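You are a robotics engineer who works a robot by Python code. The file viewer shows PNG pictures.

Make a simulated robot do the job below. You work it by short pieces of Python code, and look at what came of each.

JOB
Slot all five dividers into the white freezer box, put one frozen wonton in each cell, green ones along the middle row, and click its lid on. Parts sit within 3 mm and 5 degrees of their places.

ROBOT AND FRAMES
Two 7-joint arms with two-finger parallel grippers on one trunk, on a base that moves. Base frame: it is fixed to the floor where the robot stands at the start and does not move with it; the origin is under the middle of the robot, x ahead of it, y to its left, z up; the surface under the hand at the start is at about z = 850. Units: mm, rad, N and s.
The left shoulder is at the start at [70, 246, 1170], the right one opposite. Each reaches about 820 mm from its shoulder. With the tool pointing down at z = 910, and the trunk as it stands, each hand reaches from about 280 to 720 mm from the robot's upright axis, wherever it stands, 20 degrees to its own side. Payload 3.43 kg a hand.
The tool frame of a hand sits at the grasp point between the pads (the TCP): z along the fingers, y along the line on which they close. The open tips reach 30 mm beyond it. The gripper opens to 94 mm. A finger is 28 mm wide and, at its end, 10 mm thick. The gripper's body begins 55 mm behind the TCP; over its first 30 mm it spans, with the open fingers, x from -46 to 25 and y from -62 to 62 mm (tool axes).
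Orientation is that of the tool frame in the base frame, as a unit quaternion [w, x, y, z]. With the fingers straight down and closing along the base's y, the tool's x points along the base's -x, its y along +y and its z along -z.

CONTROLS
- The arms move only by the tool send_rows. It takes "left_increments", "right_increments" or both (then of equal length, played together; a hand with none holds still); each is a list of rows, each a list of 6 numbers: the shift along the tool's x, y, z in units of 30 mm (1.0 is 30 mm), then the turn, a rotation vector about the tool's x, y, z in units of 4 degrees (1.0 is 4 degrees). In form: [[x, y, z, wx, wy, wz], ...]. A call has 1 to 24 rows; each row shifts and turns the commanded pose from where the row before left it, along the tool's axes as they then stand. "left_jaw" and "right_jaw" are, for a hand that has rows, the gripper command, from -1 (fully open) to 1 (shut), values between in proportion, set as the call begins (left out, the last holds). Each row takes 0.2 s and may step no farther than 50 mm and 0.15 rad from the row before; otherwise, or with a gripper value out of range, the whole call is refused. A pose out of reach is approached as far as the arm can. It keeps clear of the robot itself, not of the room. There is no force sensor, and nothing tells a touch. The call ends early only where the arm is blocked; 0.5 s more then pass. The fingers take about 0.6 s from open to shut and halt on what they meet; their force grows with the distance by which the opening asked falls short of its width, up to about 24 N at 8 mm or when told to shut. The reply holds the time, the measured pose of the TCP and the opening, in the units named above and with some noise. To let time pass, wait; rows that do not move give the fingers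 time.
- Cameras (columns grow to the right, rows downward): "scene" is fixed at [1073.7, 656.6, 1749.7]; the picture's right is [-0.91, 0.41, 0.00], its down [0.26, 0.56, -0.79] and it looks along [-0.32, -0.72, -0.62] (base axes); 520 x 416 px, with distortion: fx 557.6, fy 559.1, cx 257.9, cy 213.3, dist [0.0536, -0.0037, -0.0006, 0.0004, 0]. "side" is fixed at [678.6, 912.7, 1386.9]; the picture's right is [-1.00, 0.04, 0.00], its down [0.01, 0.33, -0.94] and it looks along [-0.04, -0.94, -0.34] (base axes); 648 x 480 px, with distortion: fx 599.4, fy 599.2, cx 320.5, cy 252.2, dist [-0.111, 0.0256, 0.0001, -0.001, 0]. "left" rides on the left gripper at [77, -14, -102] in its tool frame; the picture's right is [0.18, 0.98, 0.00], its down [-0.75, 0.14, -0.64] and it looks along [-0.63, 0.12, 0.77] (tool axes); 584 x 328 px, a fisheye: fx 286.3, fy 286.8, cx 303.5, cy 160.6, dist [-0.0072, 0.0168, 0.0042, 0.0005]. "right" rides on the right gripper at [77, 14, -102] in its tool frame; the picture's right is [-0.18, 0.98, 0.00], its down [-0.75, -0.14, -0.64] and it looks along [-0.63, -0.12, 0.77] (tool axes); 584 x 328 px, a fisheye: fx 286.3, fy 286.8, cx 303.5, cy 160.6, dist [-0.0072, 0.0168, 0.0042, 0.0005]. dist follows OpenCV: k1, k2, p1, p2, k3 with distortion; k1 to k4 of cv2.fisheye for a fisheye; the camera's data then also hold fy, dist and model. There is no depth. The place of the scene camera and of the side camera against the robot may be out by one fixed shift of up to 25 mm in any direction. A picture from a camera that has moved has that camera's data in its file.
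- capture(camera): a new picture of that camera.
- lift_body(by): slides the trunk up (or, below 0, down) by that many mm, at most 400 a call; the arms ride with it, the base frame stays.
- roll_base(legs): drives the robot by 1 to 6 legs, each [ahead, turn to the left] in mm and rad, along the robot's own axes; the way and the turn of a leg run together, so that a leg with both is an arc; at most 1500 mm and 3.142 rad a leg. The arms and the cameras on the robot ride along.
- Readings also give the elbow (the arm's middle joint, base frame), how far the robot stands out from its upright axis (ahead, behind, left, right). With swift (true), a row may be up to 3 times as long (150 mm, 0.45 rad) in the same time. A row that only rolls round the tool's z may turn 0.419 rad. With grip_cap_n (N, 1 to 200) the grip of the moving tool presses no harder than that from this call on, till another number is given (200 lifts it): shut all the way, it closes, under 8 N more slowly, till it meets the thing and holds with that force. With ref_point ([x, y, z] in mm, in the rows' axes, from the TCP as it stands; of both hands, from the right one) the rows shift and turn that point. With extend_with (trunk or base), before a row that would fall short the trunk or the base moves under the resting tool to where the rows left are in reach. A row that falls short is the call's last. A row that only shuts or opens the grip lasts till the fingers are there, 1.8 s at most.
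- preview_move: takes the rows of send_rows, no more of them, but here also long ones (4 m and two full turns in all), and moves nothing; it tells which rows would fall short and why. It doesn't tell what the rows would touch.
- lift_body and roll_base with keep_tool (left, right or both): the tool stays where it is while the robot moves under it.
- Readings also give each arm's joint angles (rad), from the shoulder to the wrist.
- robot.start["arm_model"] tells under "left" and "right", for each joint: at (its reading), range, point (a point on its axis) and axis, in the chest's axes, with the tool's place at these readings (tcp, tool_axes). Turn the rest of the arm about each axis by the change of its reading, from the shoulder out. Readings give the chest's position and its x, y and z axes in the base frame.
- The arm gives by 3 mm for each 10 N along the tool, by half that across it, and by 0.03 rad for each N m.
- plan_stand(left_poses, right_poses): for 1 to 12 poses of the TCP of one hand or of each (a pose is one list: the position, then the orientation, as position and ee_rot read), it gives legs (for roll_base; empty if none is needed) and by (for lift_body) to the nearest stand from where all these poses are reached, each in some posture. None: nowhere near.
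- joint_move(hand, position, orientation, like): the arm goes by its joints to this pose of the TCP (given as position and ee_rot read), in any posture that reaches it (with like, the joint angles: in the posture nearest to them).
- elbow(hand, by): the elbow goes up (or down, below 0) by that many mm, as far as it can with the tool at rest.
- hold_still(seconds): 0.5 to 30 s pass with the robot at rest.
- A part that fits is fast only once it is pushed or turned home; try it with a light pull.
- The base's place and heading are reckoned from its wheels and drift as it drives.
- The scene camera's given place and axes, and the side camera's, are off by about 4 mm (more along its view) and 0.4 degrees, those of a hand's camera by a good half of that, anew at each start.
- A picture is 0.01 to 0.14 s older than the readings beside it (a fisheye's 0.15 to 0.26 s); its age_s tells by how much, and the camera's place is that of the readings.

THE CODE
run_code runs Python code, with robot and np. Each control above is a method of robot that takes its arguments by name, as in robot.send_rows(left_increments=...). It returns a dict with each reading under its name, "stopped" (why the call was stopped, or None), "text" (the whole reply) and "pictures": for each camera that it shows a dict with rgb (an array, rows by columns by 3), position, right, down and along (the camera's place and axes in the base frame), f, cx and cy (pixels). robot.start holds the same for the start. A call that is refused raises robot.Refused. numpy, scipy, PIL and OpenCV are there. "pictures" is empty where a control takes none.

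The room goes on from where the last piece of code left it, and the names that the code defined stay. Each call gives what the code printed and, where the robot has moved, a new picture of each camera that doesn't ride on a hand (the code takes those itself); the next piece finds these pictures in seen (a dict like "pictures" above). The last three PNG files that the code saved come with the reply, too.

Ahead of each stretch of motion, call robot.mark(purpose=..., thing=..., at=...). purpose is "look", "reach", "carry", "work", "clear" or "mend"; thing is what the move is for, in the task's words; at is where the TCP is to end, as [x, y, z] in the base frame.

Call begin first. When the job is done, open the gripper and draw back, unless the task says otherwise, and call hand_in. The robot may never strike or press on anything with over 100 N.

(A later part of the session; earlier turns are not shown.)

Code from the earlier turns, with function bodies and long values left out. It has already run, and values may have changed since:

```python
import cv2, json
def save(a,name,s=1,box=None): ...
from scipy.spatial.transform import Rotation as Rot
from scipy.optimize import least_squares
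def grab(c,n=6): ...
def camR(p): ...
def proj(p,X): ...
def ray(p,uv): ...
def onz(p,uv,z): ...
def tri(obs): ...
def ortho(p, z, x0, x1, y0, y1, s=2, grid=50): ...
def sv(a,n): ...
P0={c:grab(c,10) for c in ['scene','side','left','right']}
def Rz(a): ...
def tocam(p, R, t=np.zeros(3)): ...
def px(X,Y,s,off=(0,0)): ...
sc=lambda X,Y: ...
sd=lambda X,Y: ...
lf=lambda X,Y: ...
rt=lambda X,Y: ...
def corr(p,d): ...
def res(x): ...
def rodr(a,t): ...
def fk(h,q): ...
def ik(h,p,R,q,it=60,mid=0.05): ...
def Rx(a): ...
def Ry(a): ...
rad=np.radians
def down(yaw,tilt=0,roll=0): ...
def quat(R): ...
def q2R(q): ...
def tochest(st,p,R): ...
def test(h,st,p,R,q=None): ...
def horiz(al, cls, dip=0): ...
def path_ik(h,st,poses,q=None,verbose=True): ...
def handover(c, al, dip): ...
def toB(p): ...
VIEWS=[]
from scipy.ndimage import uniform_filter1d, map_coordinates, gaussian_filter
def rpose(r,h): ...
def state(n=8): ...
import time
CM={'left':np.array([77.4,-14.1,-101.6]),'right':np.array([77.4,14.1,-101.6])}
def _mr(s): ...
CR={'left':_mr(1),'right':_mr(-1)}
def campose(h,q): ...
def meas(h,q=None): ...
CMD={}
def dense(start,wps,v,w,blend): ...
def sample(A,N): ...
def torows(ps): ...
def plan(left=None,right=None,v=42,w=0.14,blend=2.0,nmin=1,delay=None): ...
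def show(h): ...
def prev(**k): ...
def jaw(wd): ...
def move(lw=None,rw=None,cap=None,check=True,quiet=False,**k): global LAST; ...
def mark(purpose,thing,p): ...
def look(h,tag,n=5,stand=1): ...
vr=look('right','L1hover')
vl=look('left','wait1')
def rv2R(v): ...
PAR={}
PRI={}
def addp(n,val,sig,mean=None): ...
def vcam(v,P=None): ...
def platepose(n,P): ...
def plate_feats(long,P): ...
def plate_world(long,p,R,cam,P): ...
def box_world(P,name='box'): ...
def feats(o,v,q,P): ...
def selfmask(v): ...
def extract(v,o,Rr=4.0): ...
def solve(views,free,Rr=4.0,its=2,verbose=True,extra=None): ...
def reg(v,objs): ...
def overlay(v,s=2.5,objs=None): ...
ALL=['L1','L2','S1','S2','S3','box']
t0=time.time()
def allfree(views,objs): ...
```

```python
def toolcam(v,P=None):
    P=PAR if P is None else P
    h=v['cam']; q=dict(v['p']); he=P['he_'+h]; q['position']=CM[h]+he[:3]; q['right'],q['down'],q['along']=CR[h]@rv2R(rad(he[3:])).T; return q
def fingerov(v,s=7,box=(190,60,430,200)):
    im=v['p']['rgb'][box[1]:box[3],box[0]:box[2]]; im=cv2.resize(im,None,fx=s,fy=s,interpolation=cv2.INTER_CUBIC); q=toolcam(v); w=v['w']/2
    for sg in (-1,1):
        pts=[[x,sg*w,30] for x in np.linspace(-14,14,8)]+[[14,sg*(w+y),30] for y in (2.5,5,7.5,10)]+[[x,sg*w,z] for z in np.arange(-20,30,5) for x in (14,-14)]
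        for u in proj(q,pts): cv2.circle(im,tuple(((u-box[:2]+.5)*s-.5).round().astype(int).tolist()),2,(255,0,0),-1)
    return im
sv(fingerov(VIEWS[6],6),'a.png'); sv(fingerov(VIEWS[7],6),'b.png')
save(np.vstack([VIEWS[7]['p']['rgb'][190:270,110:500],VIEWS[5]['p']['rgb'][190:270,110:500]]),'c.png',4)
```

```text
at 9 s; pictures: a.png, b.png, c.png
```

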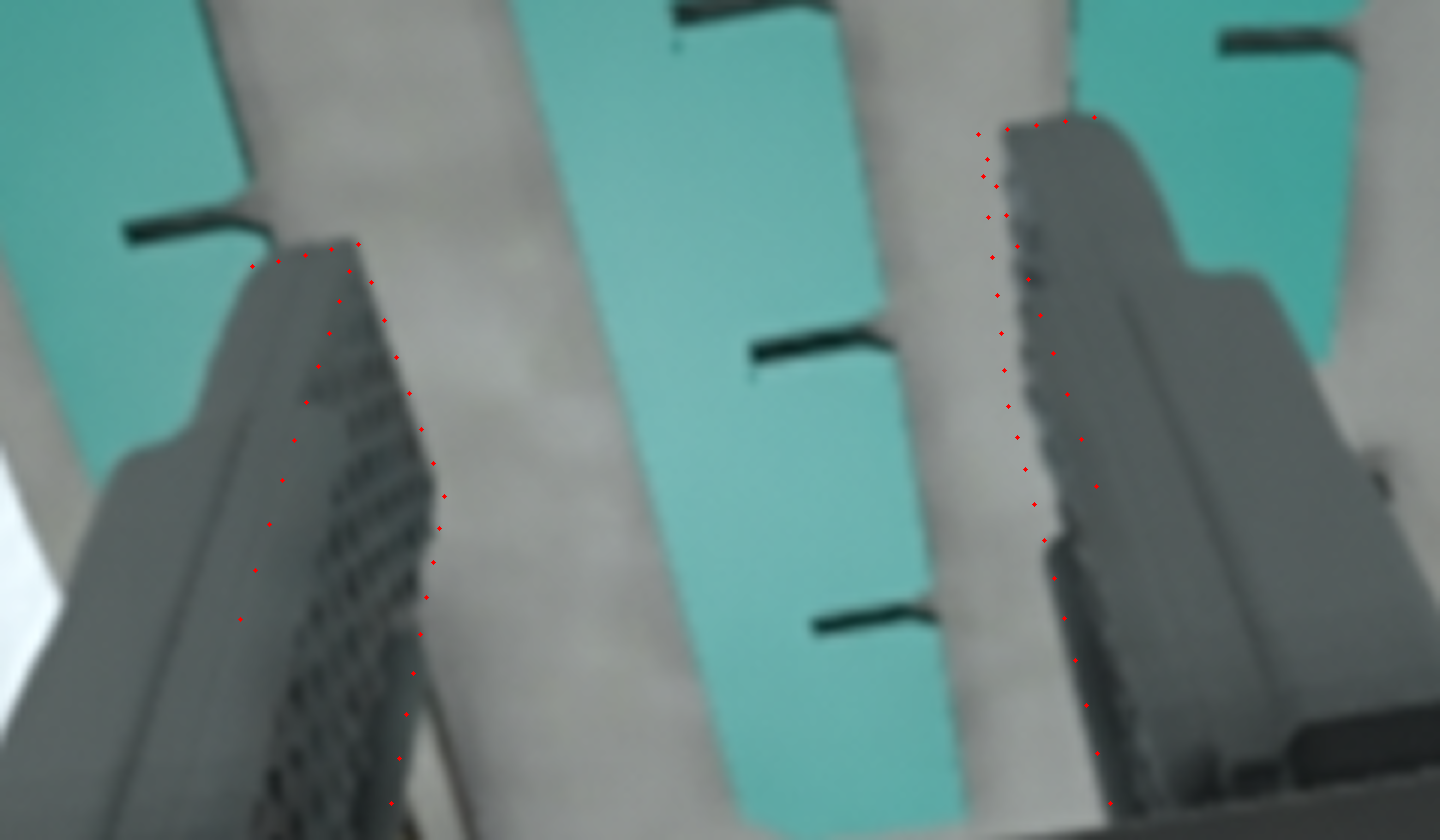

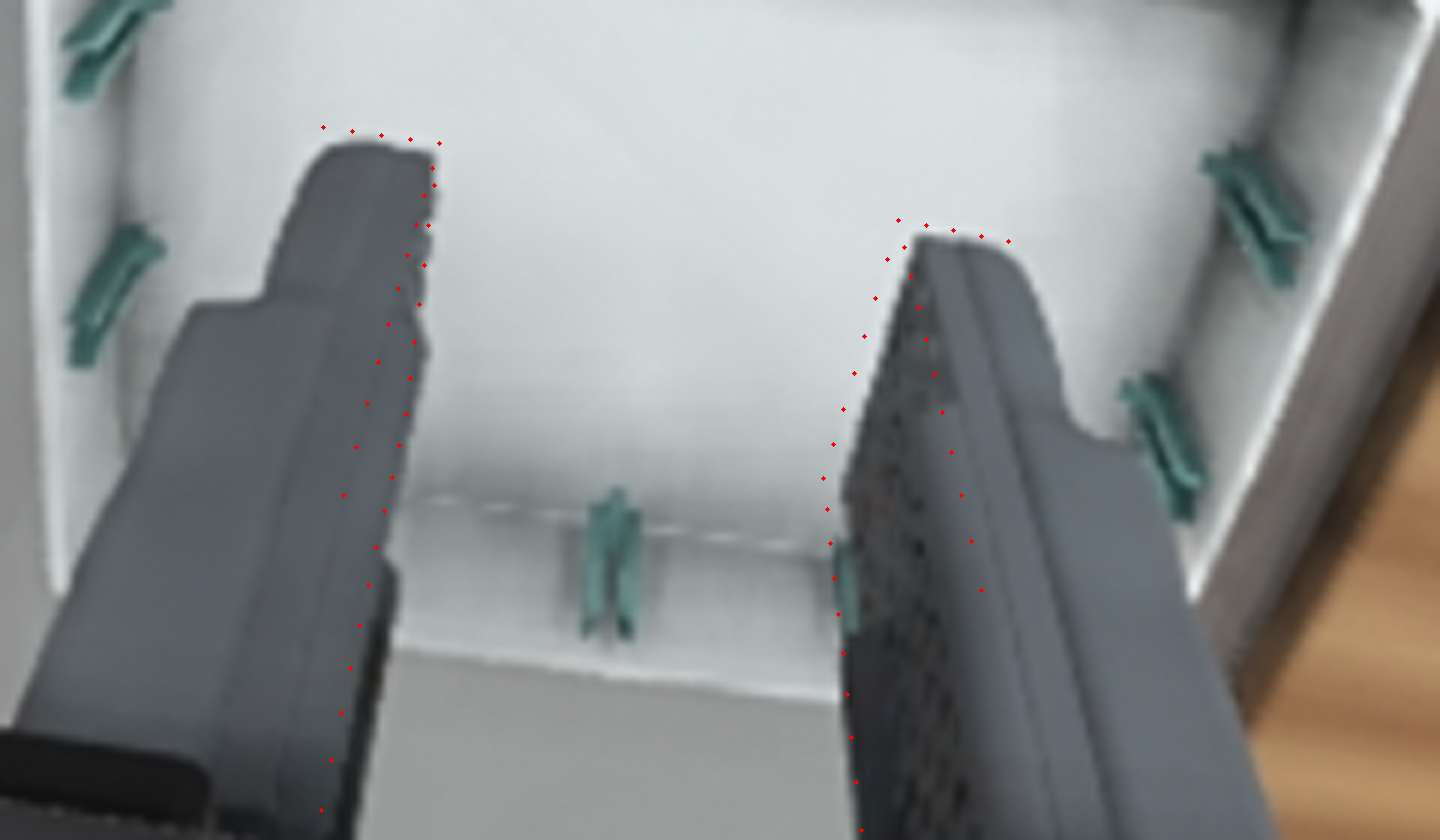

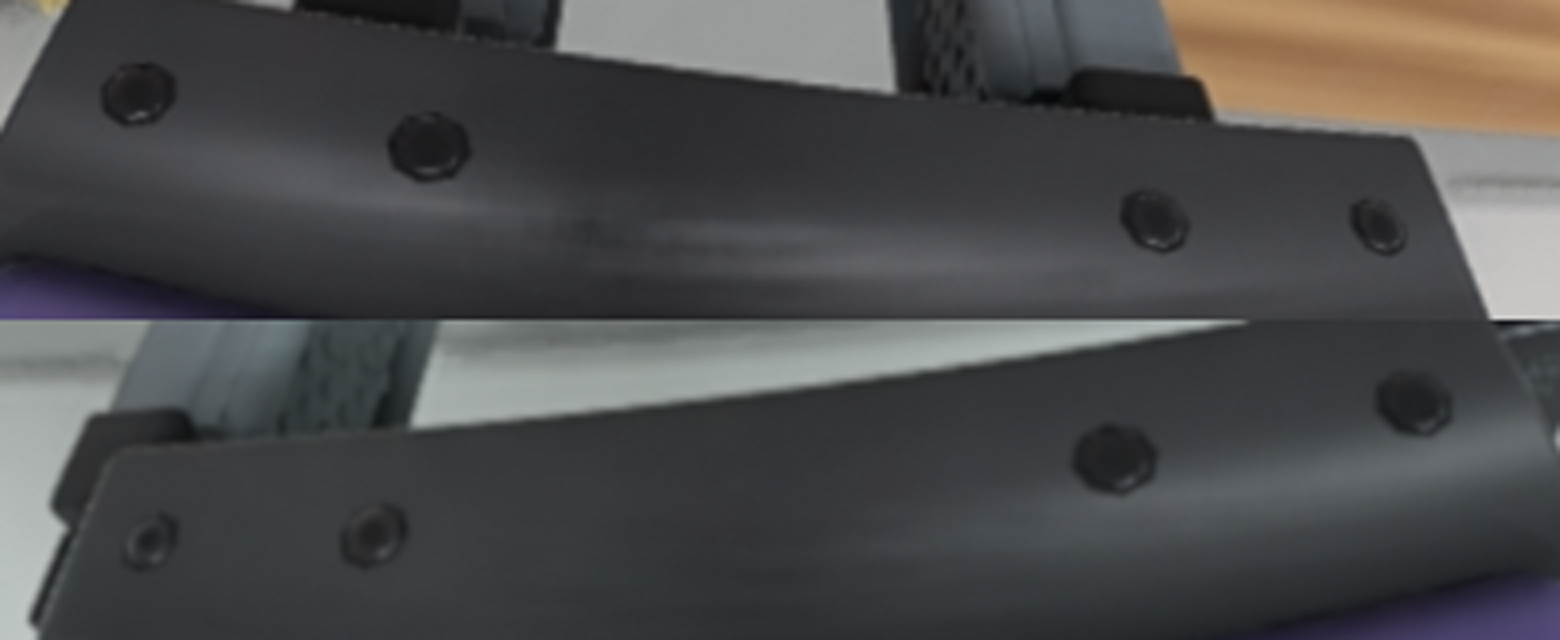

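```python
addp('grip',[14,-65,22,45,1.2,13.5,30],[10,10,10,10,1.5,1,.3])  # screw x,z,y1,y2, pad offset, tip half width, tip z
GO=[]
for h,pts in [('left',[(139,93),(429,146),(1154,220),(1379,226)]),('right',[(150,220),(374,215),(1115,138),(1414,81)])]:
    for (k,sg),u in zip([(3,-1),(2,-1),(2,1),(3,1)],pts): GO.append((h,'s',k,sg,px(*u,4,(110,190)),.3))
for h,w_,sx,sg,u in [('right',53.9,1,-1,(355,241)),('right',53.9,1,1,(1003,128)),('left',39.7,1,-1,(434,154)),('left',39.7,1,1,(917,236)),('right',53.9,-1,-1,(437,484)),('left',39.7,-1,1,(843,493))]:
    GO.append((h,'t',(w_,sx),sg,px(*u,6,(190,60)),.5 if sx>0 else 1))
for h,sx,sg,u in [('left',1,-1,(526,198)),('left',1,1,(976,273)),('right',1,-1,(537,268)),('right',1,1,(991,189)),('left',-1,1,(938,372)),('right',-1,-1,(574,366))]:
    GO.append((h,'t',(94,sx),sg,px(*u,2.5),.8 if sx>0 else 1.3))
def gripres(P):
    g=P['grip']; C={h:toolcam(dict(cam=h,p=P0[h]),P) for h in CM}; r=[]
    for h,ty,k,sg,u,s in GO:
        X=[g[0],sg*g[k],g[1]] if ty=='s' else [k[1]*g[5],sg*(k[0]/2+g[4]),g[6]]
        r+=list((proj(C[h],X)[0]-u)/s)
    return np.array(r)
DEP={}
def deps(v,o):
    d={o,'he_'+v['cam'],'fx_'+v['cam'],'v%d'%v['id']}
    d|={'st%d'%v['stand']} if v['cam'] in CM else {'shift'}
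    d|={'boxd'} if o.startswith('box') else {'dims','zt','pitch'}
    return d|set(DEP.get(o,[]))|set(v.get('dep',[]))
def solve(views,free,Rr=4.0,its=2,verbose=True,extra=None,gn=5,hide='v'):
    sz=[len(PAR[n]) for n in free]; ix=np.r_[0,np.cumsum(sz)]
    for it in range(its):
        obs=[(v,o,extract(v,o,Rr if it==0 else min(Rr,2.5))) for v in views for o in v['objs']]; obs=[x for x in obs if len(x[2])>2]
        def r1(v,o,e,q=None):
            q=vcam(v) if q is None else q; X=feats(o,v,q,PAR)[0][e[:,0].astype(int)]
            return ((proj(q,X)-e[:,1:3])*e[:,3:5]).sum(1)
        for g_ in range(gn):
            if g_%3==0:
                Js=[]
                for v,o,e in obs:
                    r0=r1(v,o,e); J=np.zeros((len(e),ix[-1])); D=deps(v,o)
                    for n,a in zip(free,ix):
                        if n in D:
                            for k in range(len(PAR[n])):
                                PAR[n][k]+=1e-4; J[:,a+k]=(r1(v,o,e)-r0)/1e-4; PAR[n][k]-=1e-4
                    J[np.abs(J)>2000]=0; Js.append(J)
                J=np.vstack(Js); Je=[]
                for ex in (extra or []):
                    r0=ex(PAR); Jx=np.zeros((len(r0),ix[-1]))
                    for n,a in zip(free,ix):
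                        for k in range(len(PAR[n])):
                            PAR[n][k]+=1e-4; Jx[:,a+k]=(ex(PAR)-r0)/1e-4; PAR[n][k]-=1e-4
                    Je.append(Jx)
            rr=[r1(*x) for x in obs]; r=np.concatenate(rr); c=max(.4,Rr/2/(g_+1)) if it==0 else .4
            w=1/(1+(r/c)**2)/.6**2
            sg=np.concatenate([PRI[n][1] for n in free]); rp=np.concatenate([PAR[n]-PRI[n][0] for n in free])
            Hs=J.T@(J*w[:,None])+np.diag(1/sg**2); b=J.T@(w*r)+rp/sg**2
            for ex,Jx in zip(extra or [],Je): Hs+=Jx.T@Jx; b+=Jx.T@ex(PAR)
            dx=-np.linalg.solve(Hs,b)
            for n,a,b_ in zip(free,ix[:-1],ix[1:]): PAR[n]=PAR[n]+dx[a:b_]
    sd=np.sqrt(np.diag(np.linalg.inv(Hs)))
    if verbose:
        for n,a,b in zip(free,ix[:-1],ix[1:]):
            if not (hide and n.startswith(hide)): print(n,PAR[n],'+-',sd[a:b])
        d={}
        for (v,o,e) in obs: r=r1(v,o,e); d.setdefault((v['id'],v['cam'],v['tag']),[]).append('%s:%d/%.2f'%(o,len(r),np.median(np.abs(r))))
        for k in d: print(k,' '.join(d[k]))
    return obs
s=least_squares(lambda g:np.r_[gripres({**PAR,'grip':g}),(g-PRI['grip'][0])/PRI['grip'][1]],PAR['grip']); PAR['grip']=s.x; print(s.x,s.cost)
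t0=time.time()
solve(VIEWS,allfree(VIEWS,ALL)+['grip'],Rr=2.5,its=1,extra=[gripres],gn=6,hide=None); print(time.time()-t0); print(gripres(PAR))
```

```text
[ 24.13 -64.3   22.06  40.23   1.24  13.58  29.96] 936.0962022759667
dims [198.51 148.71  37.75   2.15   9.5 ] +- [0.36 0.32 0.11 0.24 0.3 ]
zt [861.54] +- [0.83]
boxd [153.27 203.48] +- [0.29 0.35]
he_left [ 0.62  1.55 -0.26 -0.25 -0.2  -0.35] +- [0.42 0.19 0.65 0.05 0.08 0.07]
he_right [-1.08 -1.04  0.45  0.06 -0.32  0.43] +- [0.41 0.19 0.65 0.05 0.07 0.06]
fx_scene [-0.81 -0.54  1.21  0.17 -0.3   0.51] +- [3.04 2.86 3.08 0.09 0.1  0.07]
fx_side [ 0.28 -0.11 -1.39 -0.07 -0.09  0.88] +- [3.06 2.87 3.07 0.06 0.08 0.1 ]
shift [-7.43 -9.25 -2.51] +- [3.26 3.13 3.44]
st0 [-2.23  3.87  0.81] +- [0.8  0.76 0.07]
L1 [797.1  -31.63 185.    -0.     0.  ] +- [0.44 0.41 0.09 0.02 0.02]
L2 [887.01 -95.44 179.39  -0.     0.  ] +- [0.5  0.48 0.15 0.02 0.02]
S1 [852.65  49.33   0.88   0.    -0.  ] +- [0.46 0.42 0.14 0.02 0.02]
S2 [639.97 -20.27 -96.54   4.76   3.69] +- [0.51 0.57 0.26 0.36 0.24]
S3 [ 609.46 -336.6    89.42    6.46    5.44] +- [0.65 0.71 0.19 0.36 0.2 ]
box [800.05 258.14   1.23 899.46] +- [0.49 0.49 0.1  0.8 ]
v2 [ 0.08  0.13  0.18  0.03 -0.   -0.07] +- [0.6  0.6  0.5  0.05 0.05 0.05]
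v3 [-0.11 -0.08 -0.33 -0.02  0.02  0.09] +- [0.6  0.6  0.51 0.05 0.06 0.05]
v4 [ 0.1   0.31 -0.02  0.01 -0.01  0.05] +- [0.49 0.47 0.42 0.05 0.06 0.05]
v5 [-0.16  0.38 -0.26 -0.03  0.01  0.06] +- [0.56 0.55 0.57 0.05 0.06 0.05]
v6 [ 0.23 -1.2   0.48 -0.07  0.05 -0.21] +- [0.61 0.44 0.42 0.05 0.06 0.05]
v7 [-0.14  0.48 -0.07 -0.05  0.01  0.07] +- [0.48 0.46 0.39 0.05 0.05 0.05]
grip [ 24.81 -64.64  21.86  39.86   1.24  13.7   30.  ] +- [0.54 0.63 0.25 0.45 0.18 0.19 0.29]
(0, 'scene', 'start') L1:66/0.09 L2:66/0.09 S1:52/0.09 S2:52/0.09 S3:52/0.09 box:76/0.12
(1, 'side', 'start') L1:61/0.09 L2:46/0.09 S1:46/0.10 S2:44/0.10 S3:44/0.09 box:73/0.11
(2, 'left', 'start') L1:66/0.09 L2:65/0.09 S1:22/0.05 S2:29/0.10 box:26/0.17
(3, 'right', 'start') L1:27/0.18 L2:22/0.13 S2:4/0.07 S3:52/0.15 box:15/0.10
(4, 'left', 'arrive') L1:21/0.01 L2:45/0.08 S1:31/0.07 box:46/0.14
(5, 'right', 'arrive') L1:53/0.14 L2:11/0.32 S1:51/0.15 box:21/0.40
(6, 'right', 'L1hover') L1:53/0.11 L2:17/0.08 S1:27/0.12 S3:39/0.10 box:57/0.14
(7, 'left', 'wait1') L1:56/0.10 L2:52/0.03 S1:52/0.09 box:49/0.18
2.815396308898926
[-0.83 -0.63  0.61 -0.01  0.87  0.23 -1.11  0.36  0.37  1.38 -0.25 -0.23 -0.42 -0.87  0.12  0.07 -0.2  -0.5   0.42 -0.4   0.01  0.54  0.52  0.48  0.26  0.67
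 -0.01 -1.01  0.17 -0.19 -0.08  0.02 -0.6   0.13 -0.99  0.56 -0.7  -0.39  0.89  0.28]
at 9 s; pictures: none, as the robot has not moved
```

```python
def vtool(v):
    p,R=v['tool']; d=PAR['v%d'%v['id']]; return p+d[:3],rv2R(rad(d[3:]))@R
def refit(v,objs,free=(),Rr=5,verbose=True,sig=None):
    reg(v,objs)
    if sig is not None: PRI['v%d'%v['id']]=(np.zeros(6),np.array(sig,float))
    solve([v],['v%d'%v['id']]+list(free),Rr=Rr,its=2,verbose=verbose,hide=None)
    p,R=vtool(v); c=v['cmd']; print('true-cmd',(p-c[0]).round(2),(Rot.from_matrix(R@c[1].T).as_rotvec()*57.3).round(2)); return p,R
print(vtool(VIEWS[6])[0]-VIEWS[6]['cmd'][0])
OFF={'right':np.array([-1.5,-1.2,0.3]),'left':np.array([0.1,0.1,0.2])}
p,R=platepose('L1',PAR); g=p-R[:,0]*50; g[2]=890.7; print(g)
gc=g-OFF['right']
move(right=[(gc+[0,0,14],down(185.0)),(gc,down(185.0),8)])
v=look('right','L1down'); refit(v,['L1','L2','S1'],sig=[1.5,1.5,1.5,.15,.15,.15])
sv(overlay(v),'a.png')
```

```text
[-1.89 -1.71  0.43]
[846.91 -27.28 890.7 ]
6 rows: every row is in reach
t 10.4 chest z 1170.0
right at [847.4 -26.9 892.7] meas-cmd [-1.  -0.8  2.3] rot [ 0.1  -0.09  0.  ] w 54.0 q [2.002, 0.15, 0.485, 1.257, -0.36, -1.072, -2.363]
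v8 [ 0.01 -0.07  0.    0.05 -0.06  0.29] +- [0.15 0.15 0.13 0.11 0.13 0.08]
(8, 'right', 'L1down') L2:21/0.10 S1:23/0.11
true-cmd [-0.95 -0.86  2.31] [ 0.15 -0.15  0.29]
at 10 s; pictures: scene, side, a.png
```

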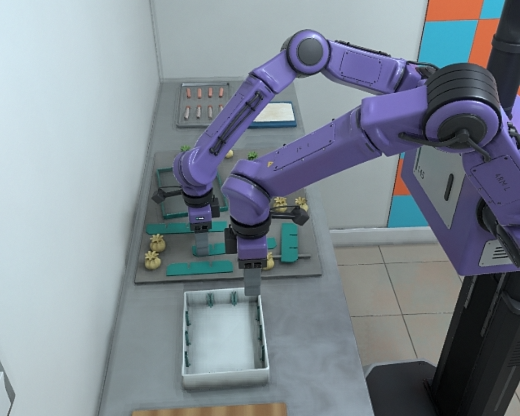

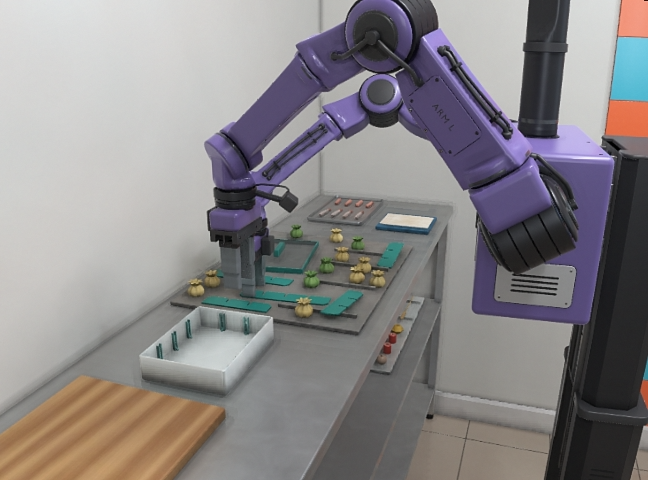

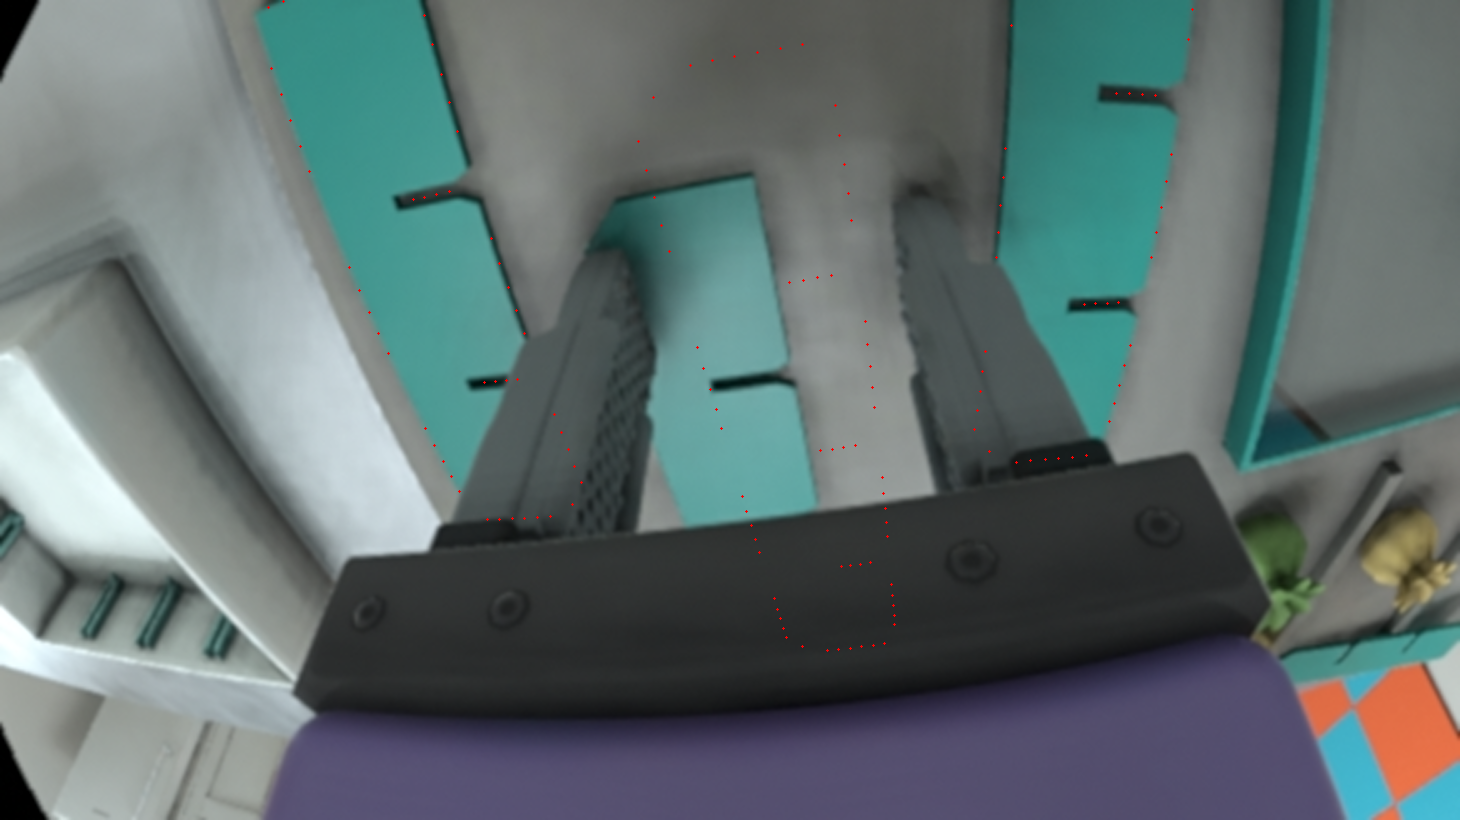

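```python
vs=look('scene','chk'); vd=look('side','chk')
reg(vs,['L2','S1','S2','S3','box']); reg(vd,['L2','S1','S2','S3','box'])
sv(np.hstack([ortho(vcam(VIEWS[0]),863,560,1020,-480,380,1.5),ortho(vcam(vs),863,560,1020,-480,380,1.5)]),'a.png')
save(np.vstack([VIEWS[1]['p']['rgb'][210:340,160:420],vd['p']['rgb'][210:340,160:420]]),'b.png',5)
sv(ortho(vcam(v),863.7,740,940,-130,90,5,grid=20),'c.png')
```

```text
at 10 s; pictures: a.png, b.png, c.png
```

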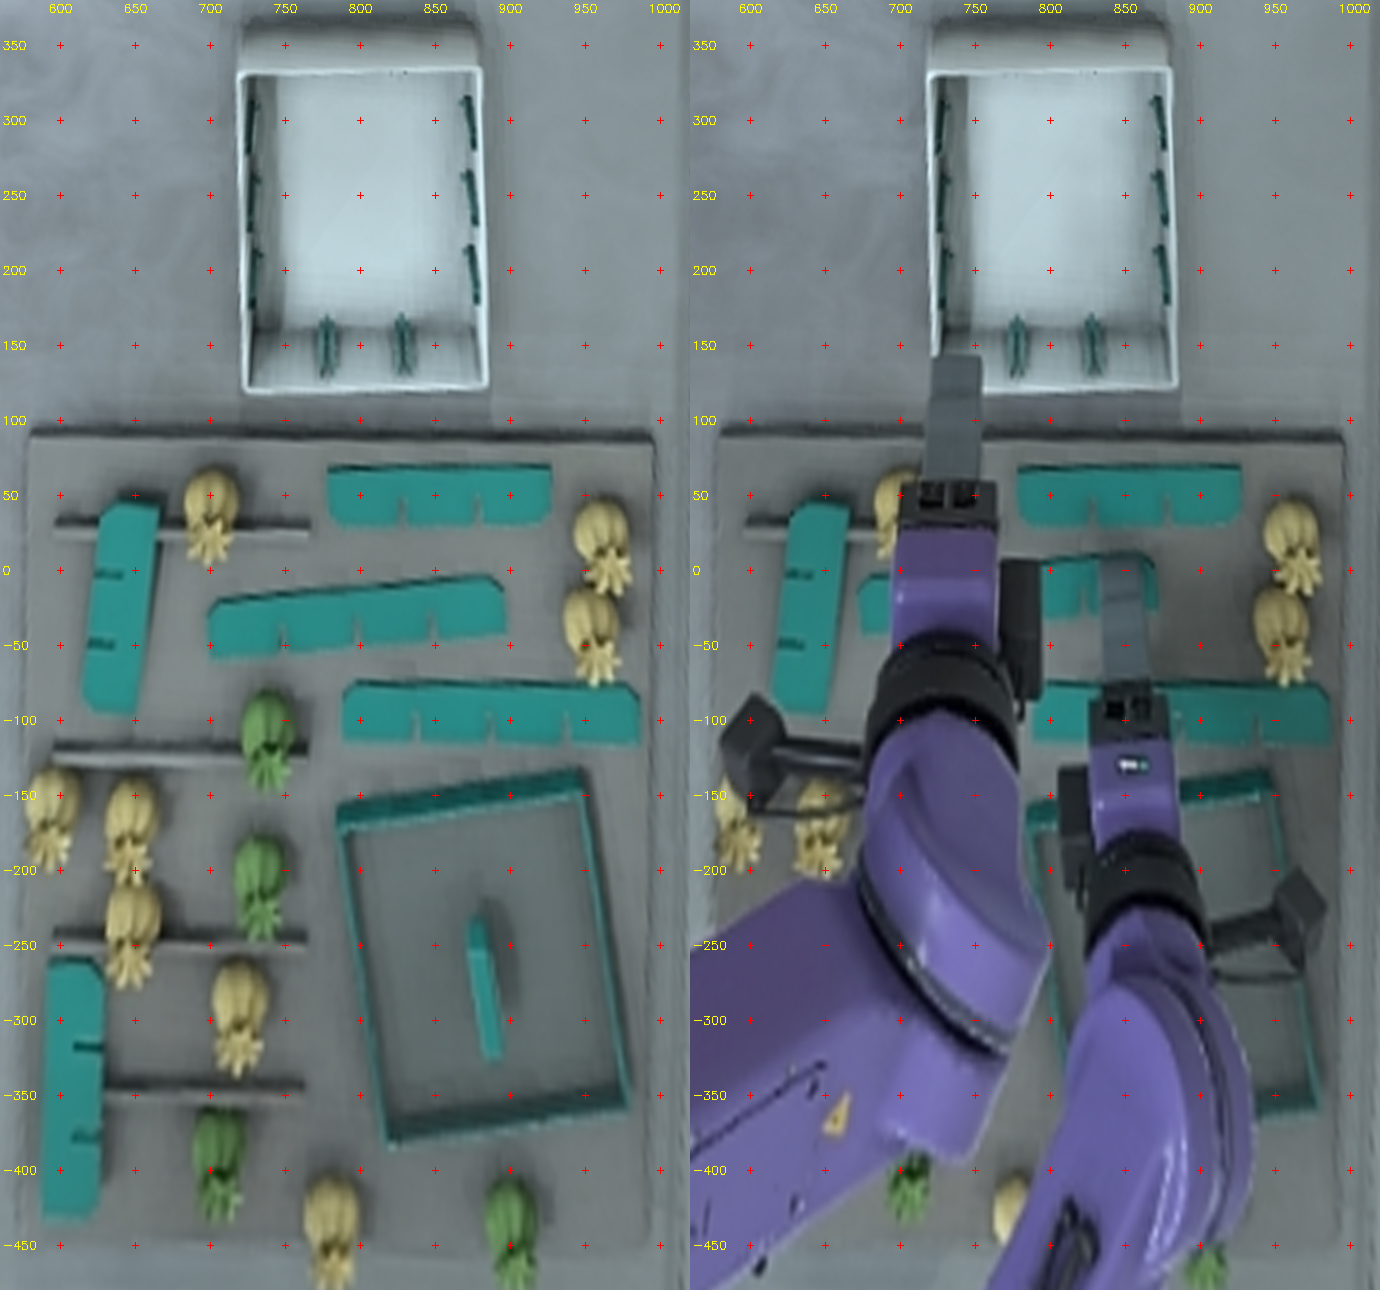

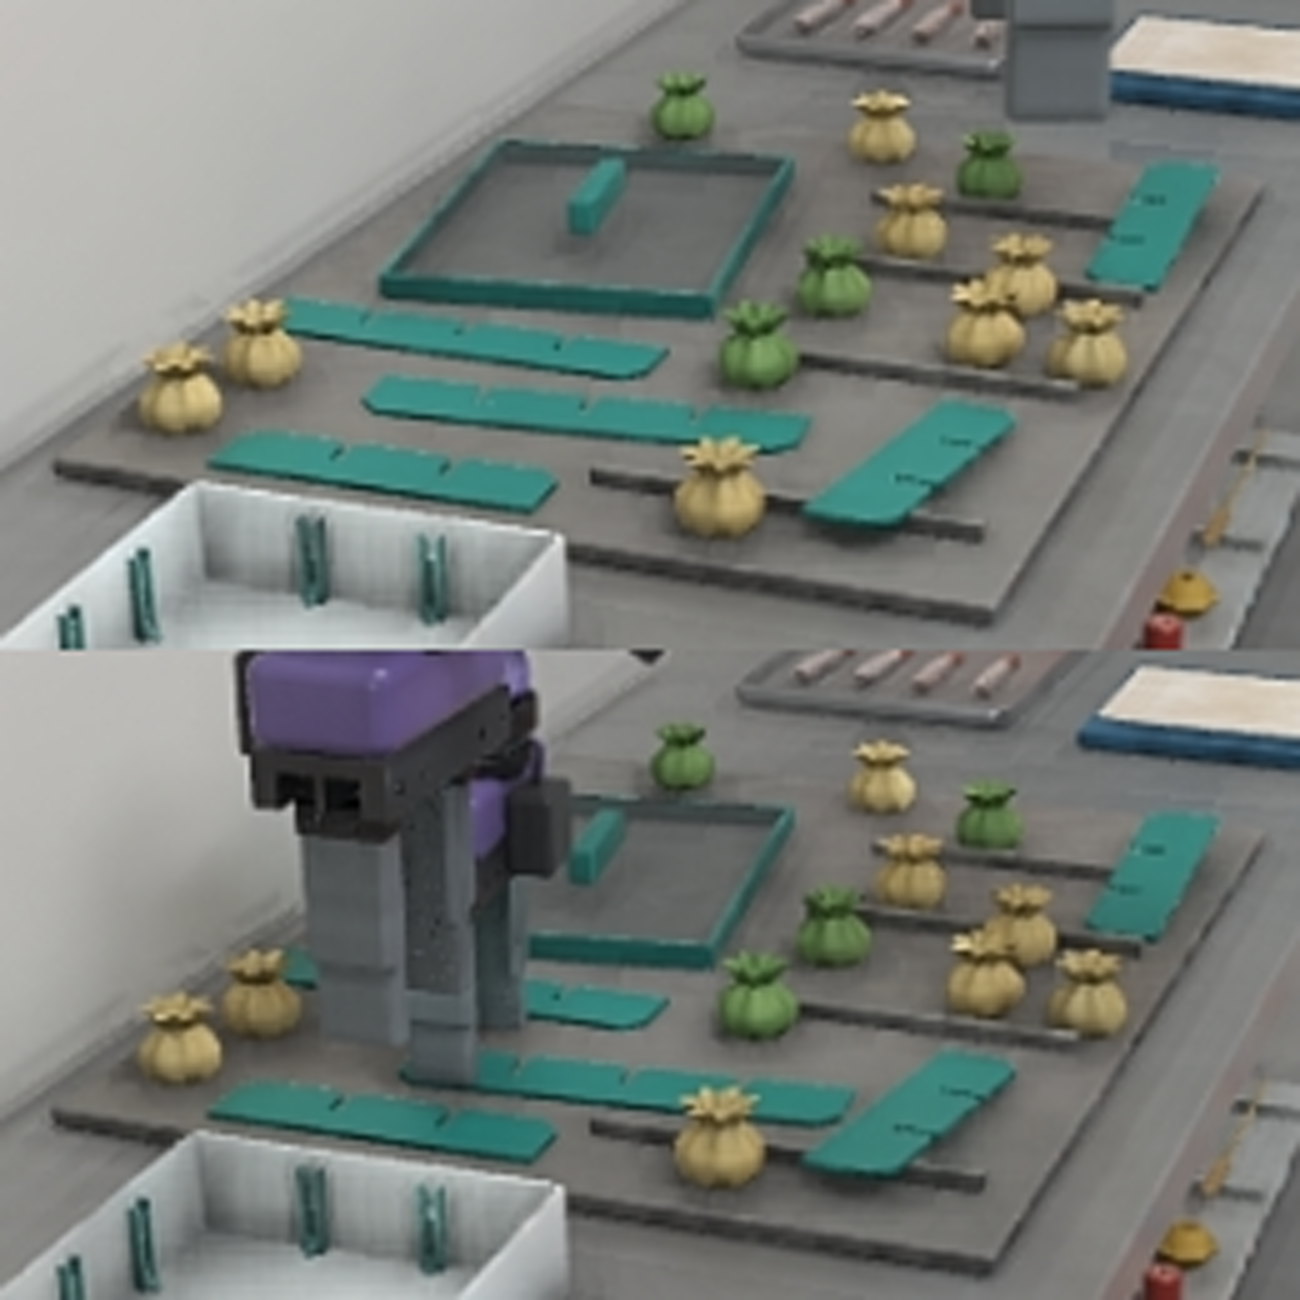

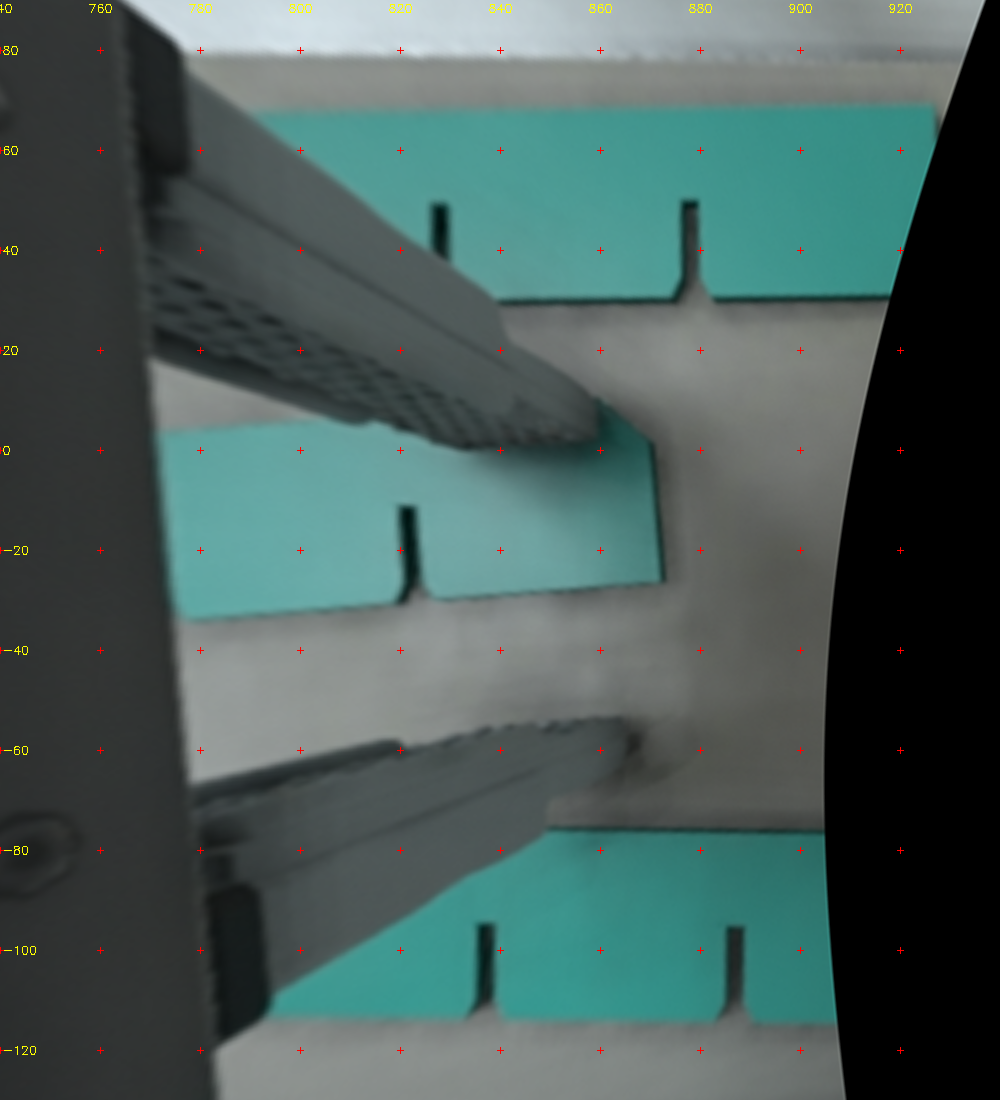

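```python
addp('L1b',[772,-15.5,185,0,0],[20,20,5,.02,.02])
v['objs']=['L1b','L2','S1']; vd['objs']+=['L1b']
solve([v,vd],['L1b','v%d'%v['id']],Rr=4)
p,R=platepose('L1b',PAR); g=p-R[:,0]*47; g[2]=889.9; yaw=PAR['L1b'][2]
OFF['right']=np.array([-1.2,-1.0,0.3]); gc=g-OFF['right']; c0=CMD['right'][0]
mark('mend','long divider',g)
move(right=[(c0+[0,0,14],down(185),12),(gc+[0,0,15],down(yaw),20),(gc,down(yaw),8)],rw=46,blend=1.2)
v=look('right','L1down2'); refit(v,['L1b','L2','S1'],sig=[1.5,1.5,1.5,.15,.15,.15])
sv(overlay(v),'a.png')
```

```text
L1b [771.55 -15.5  184.61   0.    -0.  ] +- [0.16 0.23 0.2  0.02 0.02]
(8, 'right', 'L1down') L1b:23/0.09 L2:21/0.09 S1:23/0.09
(10, 'side', 'chk') L2:23/0.10 S1:47/0.10 S2:44/0.10 S3:44/0.10 box:76/0.20 L1b:51/0.11
6 rows: every row is in reach
t 11.9 chest z 1170.0
right at [819.2 -11.5 892.4] meas-cmd [-0.3 -0.8  2.8] rot [ 0.01 -0.27 -0.16] w 46.2 q [2.07, 0.131, 0.473, 1.398, -0.391, -0.988, -2.297]
v11 [-0.33  0.39  0.3   0.04 -0.05  0.25] +- [0.12 0.14 0.13 0.1  0.12 0.08]
(11, 'right', 'L1down2') L1b:14/0.41 L2:28/0.07 S1:23/0.16
true-cmd [-0.67 -0.36  3.11] [ 0.06 -0.32  0.09]
at 12 s; pictures: scene, side, a.png
```

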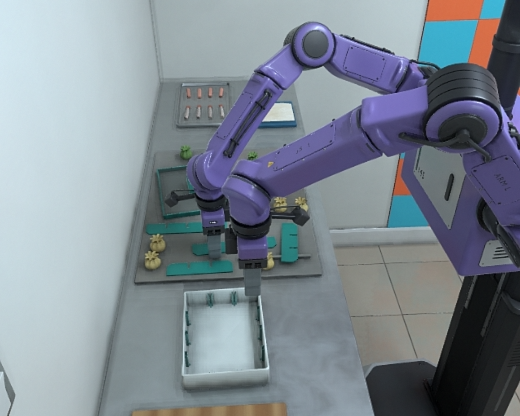

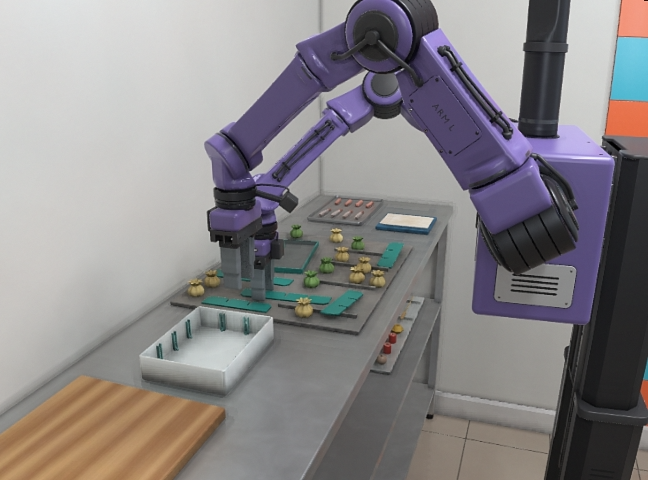

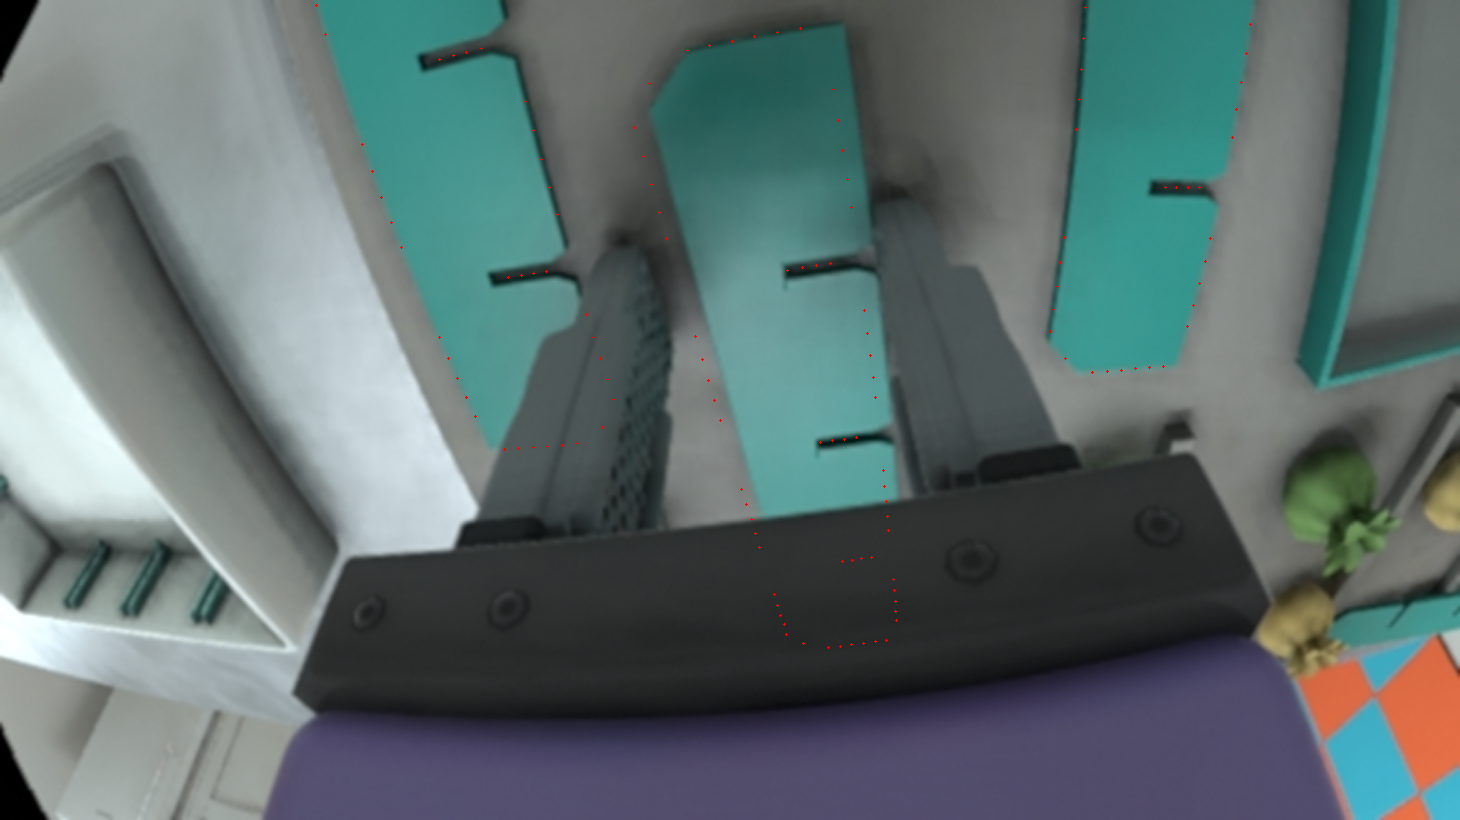

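```python
c0,R0=CMD['right']
mark('reach','long divider',c0+[0,0,2])
move(right=[(c0+[0,0,1.9],R0,2)],rw=0,cap=16,nmin=5,blend=0.5)
v=look('right','L1grip'); refit(v,['L2','S1'],sig=[1.5,1.5,1.5,.15,.15,.15])
sv(overlay(v,objs=['L1b']),'a.png')
```

```text
5 rows: every row is in reach
t 14.7 chest z 1169.8
right at [818.4 -12.5 892.8] meas-cmd [-1.1 -1.7  1.3] rot [0.01 0.02 0.07] w 0.0 q [2.07, 0.131, 0.475, 1.398, -0.387, -0.995, -2.299]
v12 [ 0.09  0.94  0.01  0.06 -0.08  0.32] +- [0.13 0.12 0.11 0.1  0.11 0.07]
(12, 'right', 'L1grip') L2:31/0.07 S1:33/0.13
true-cmd [-1.06 -0.8   1.33] [ 0.08 -0.06  0.38]
at 15 s; pictures: scene, side, a.png
```

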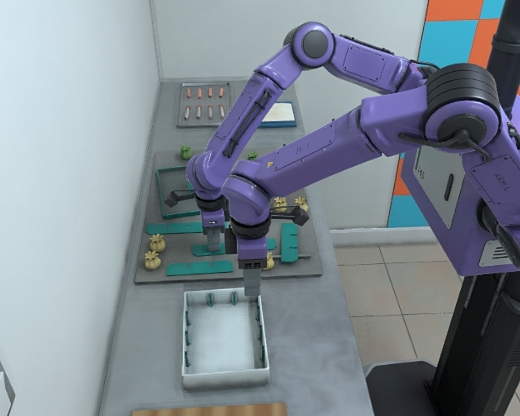

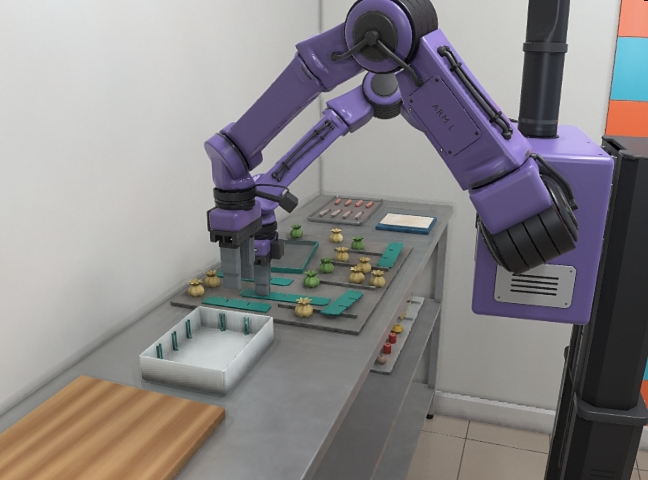

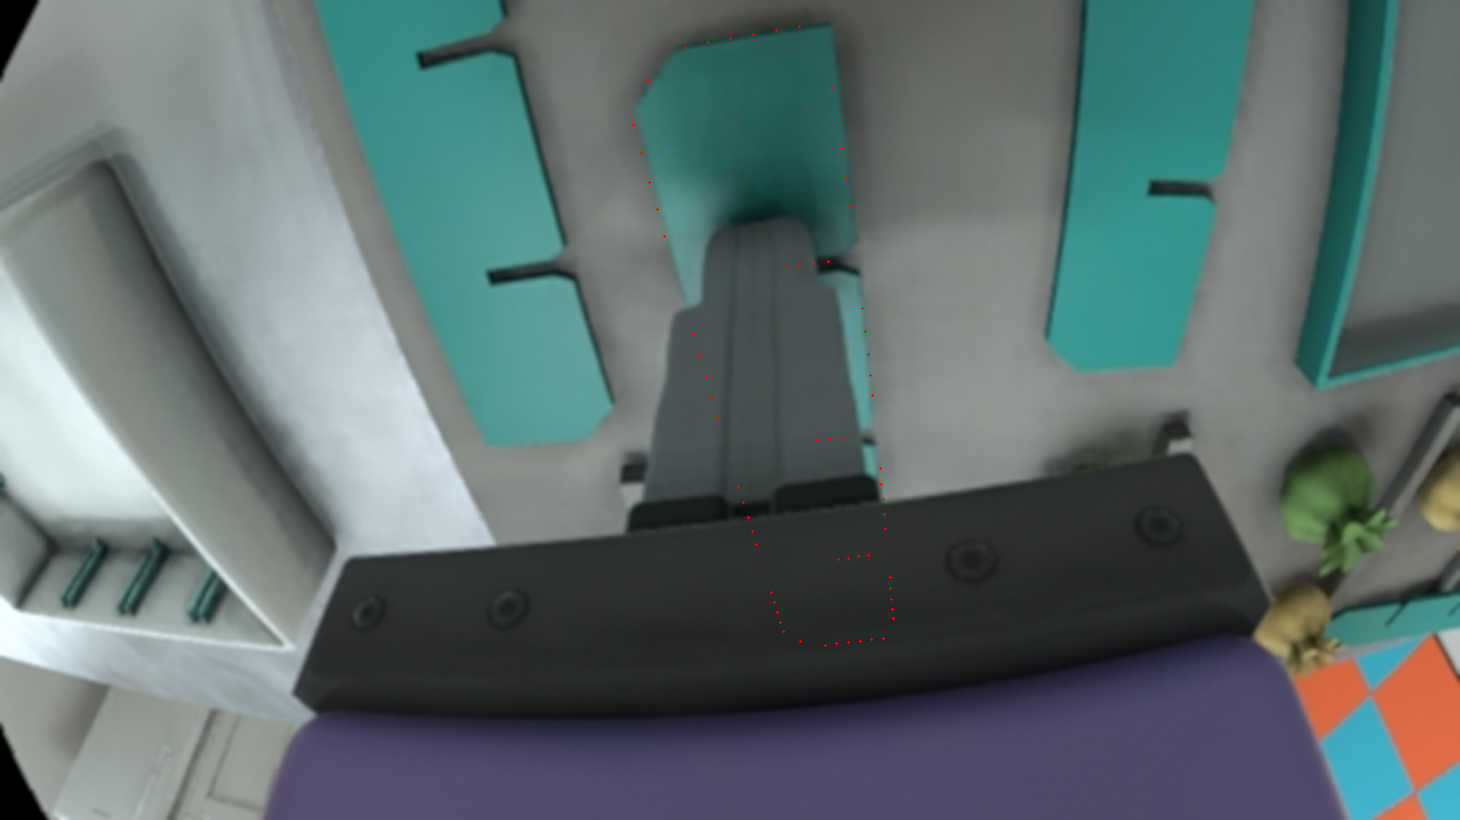

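```python
c0,R0=CMD['right']
mark('mend','long divider',c0+[0,0,-1])
move(right=[(c0+[0,0,8],R0,8)],blend=0.5,quiet=True)
move(right=[(c0+[0,0,9],R0,8)],rw=51,blend=0.5,nmin=2)
v=look('right','L1up'); addp('L1c',PAR['L1b'],[5,5,3,.02,.02]); p,R=refit(v,['L1c','L2','S1'],free=['L1c'],sig=[1.5,1.5,1.5,.15,.15,.15])
pp,Rp=platepose('L1c',PAR); print('tcp in plate',Rp.T@(p-pp))
sv(overlay(v),'a.png')
```

```text
t 16.3 chest z 1171.5
right at [818.5 -11.1 900.4] meas-cmd [-1.1 -0.4 -0.1] rot [0.03 0.03 0.03] w 51.0 q [2.093, 0.124, 0.463, 1.403, -0.358, -1.0, -2.313]
v13 [ 0.37 -0.3   0.41  0.03 -0.14  0.34] +- [0.14 0.16 0.13 0.11 0.12 0.08]
L1c [771.34 -14.63 183.2    0.     0.  ] +- [0.15 0.17 0.14 0.02 0.02]
(13, 'right', 'L1up') L1c:41/0.18 L2:24/0.11 S1:22/0.14
true-cmd [-0.74 -0.68  0.35] [ 0.06 -0.11  0.37]
tcp in plate [-47.63  -0.57  38.23]
at 16 s; pictures: scene, side, a.png
```

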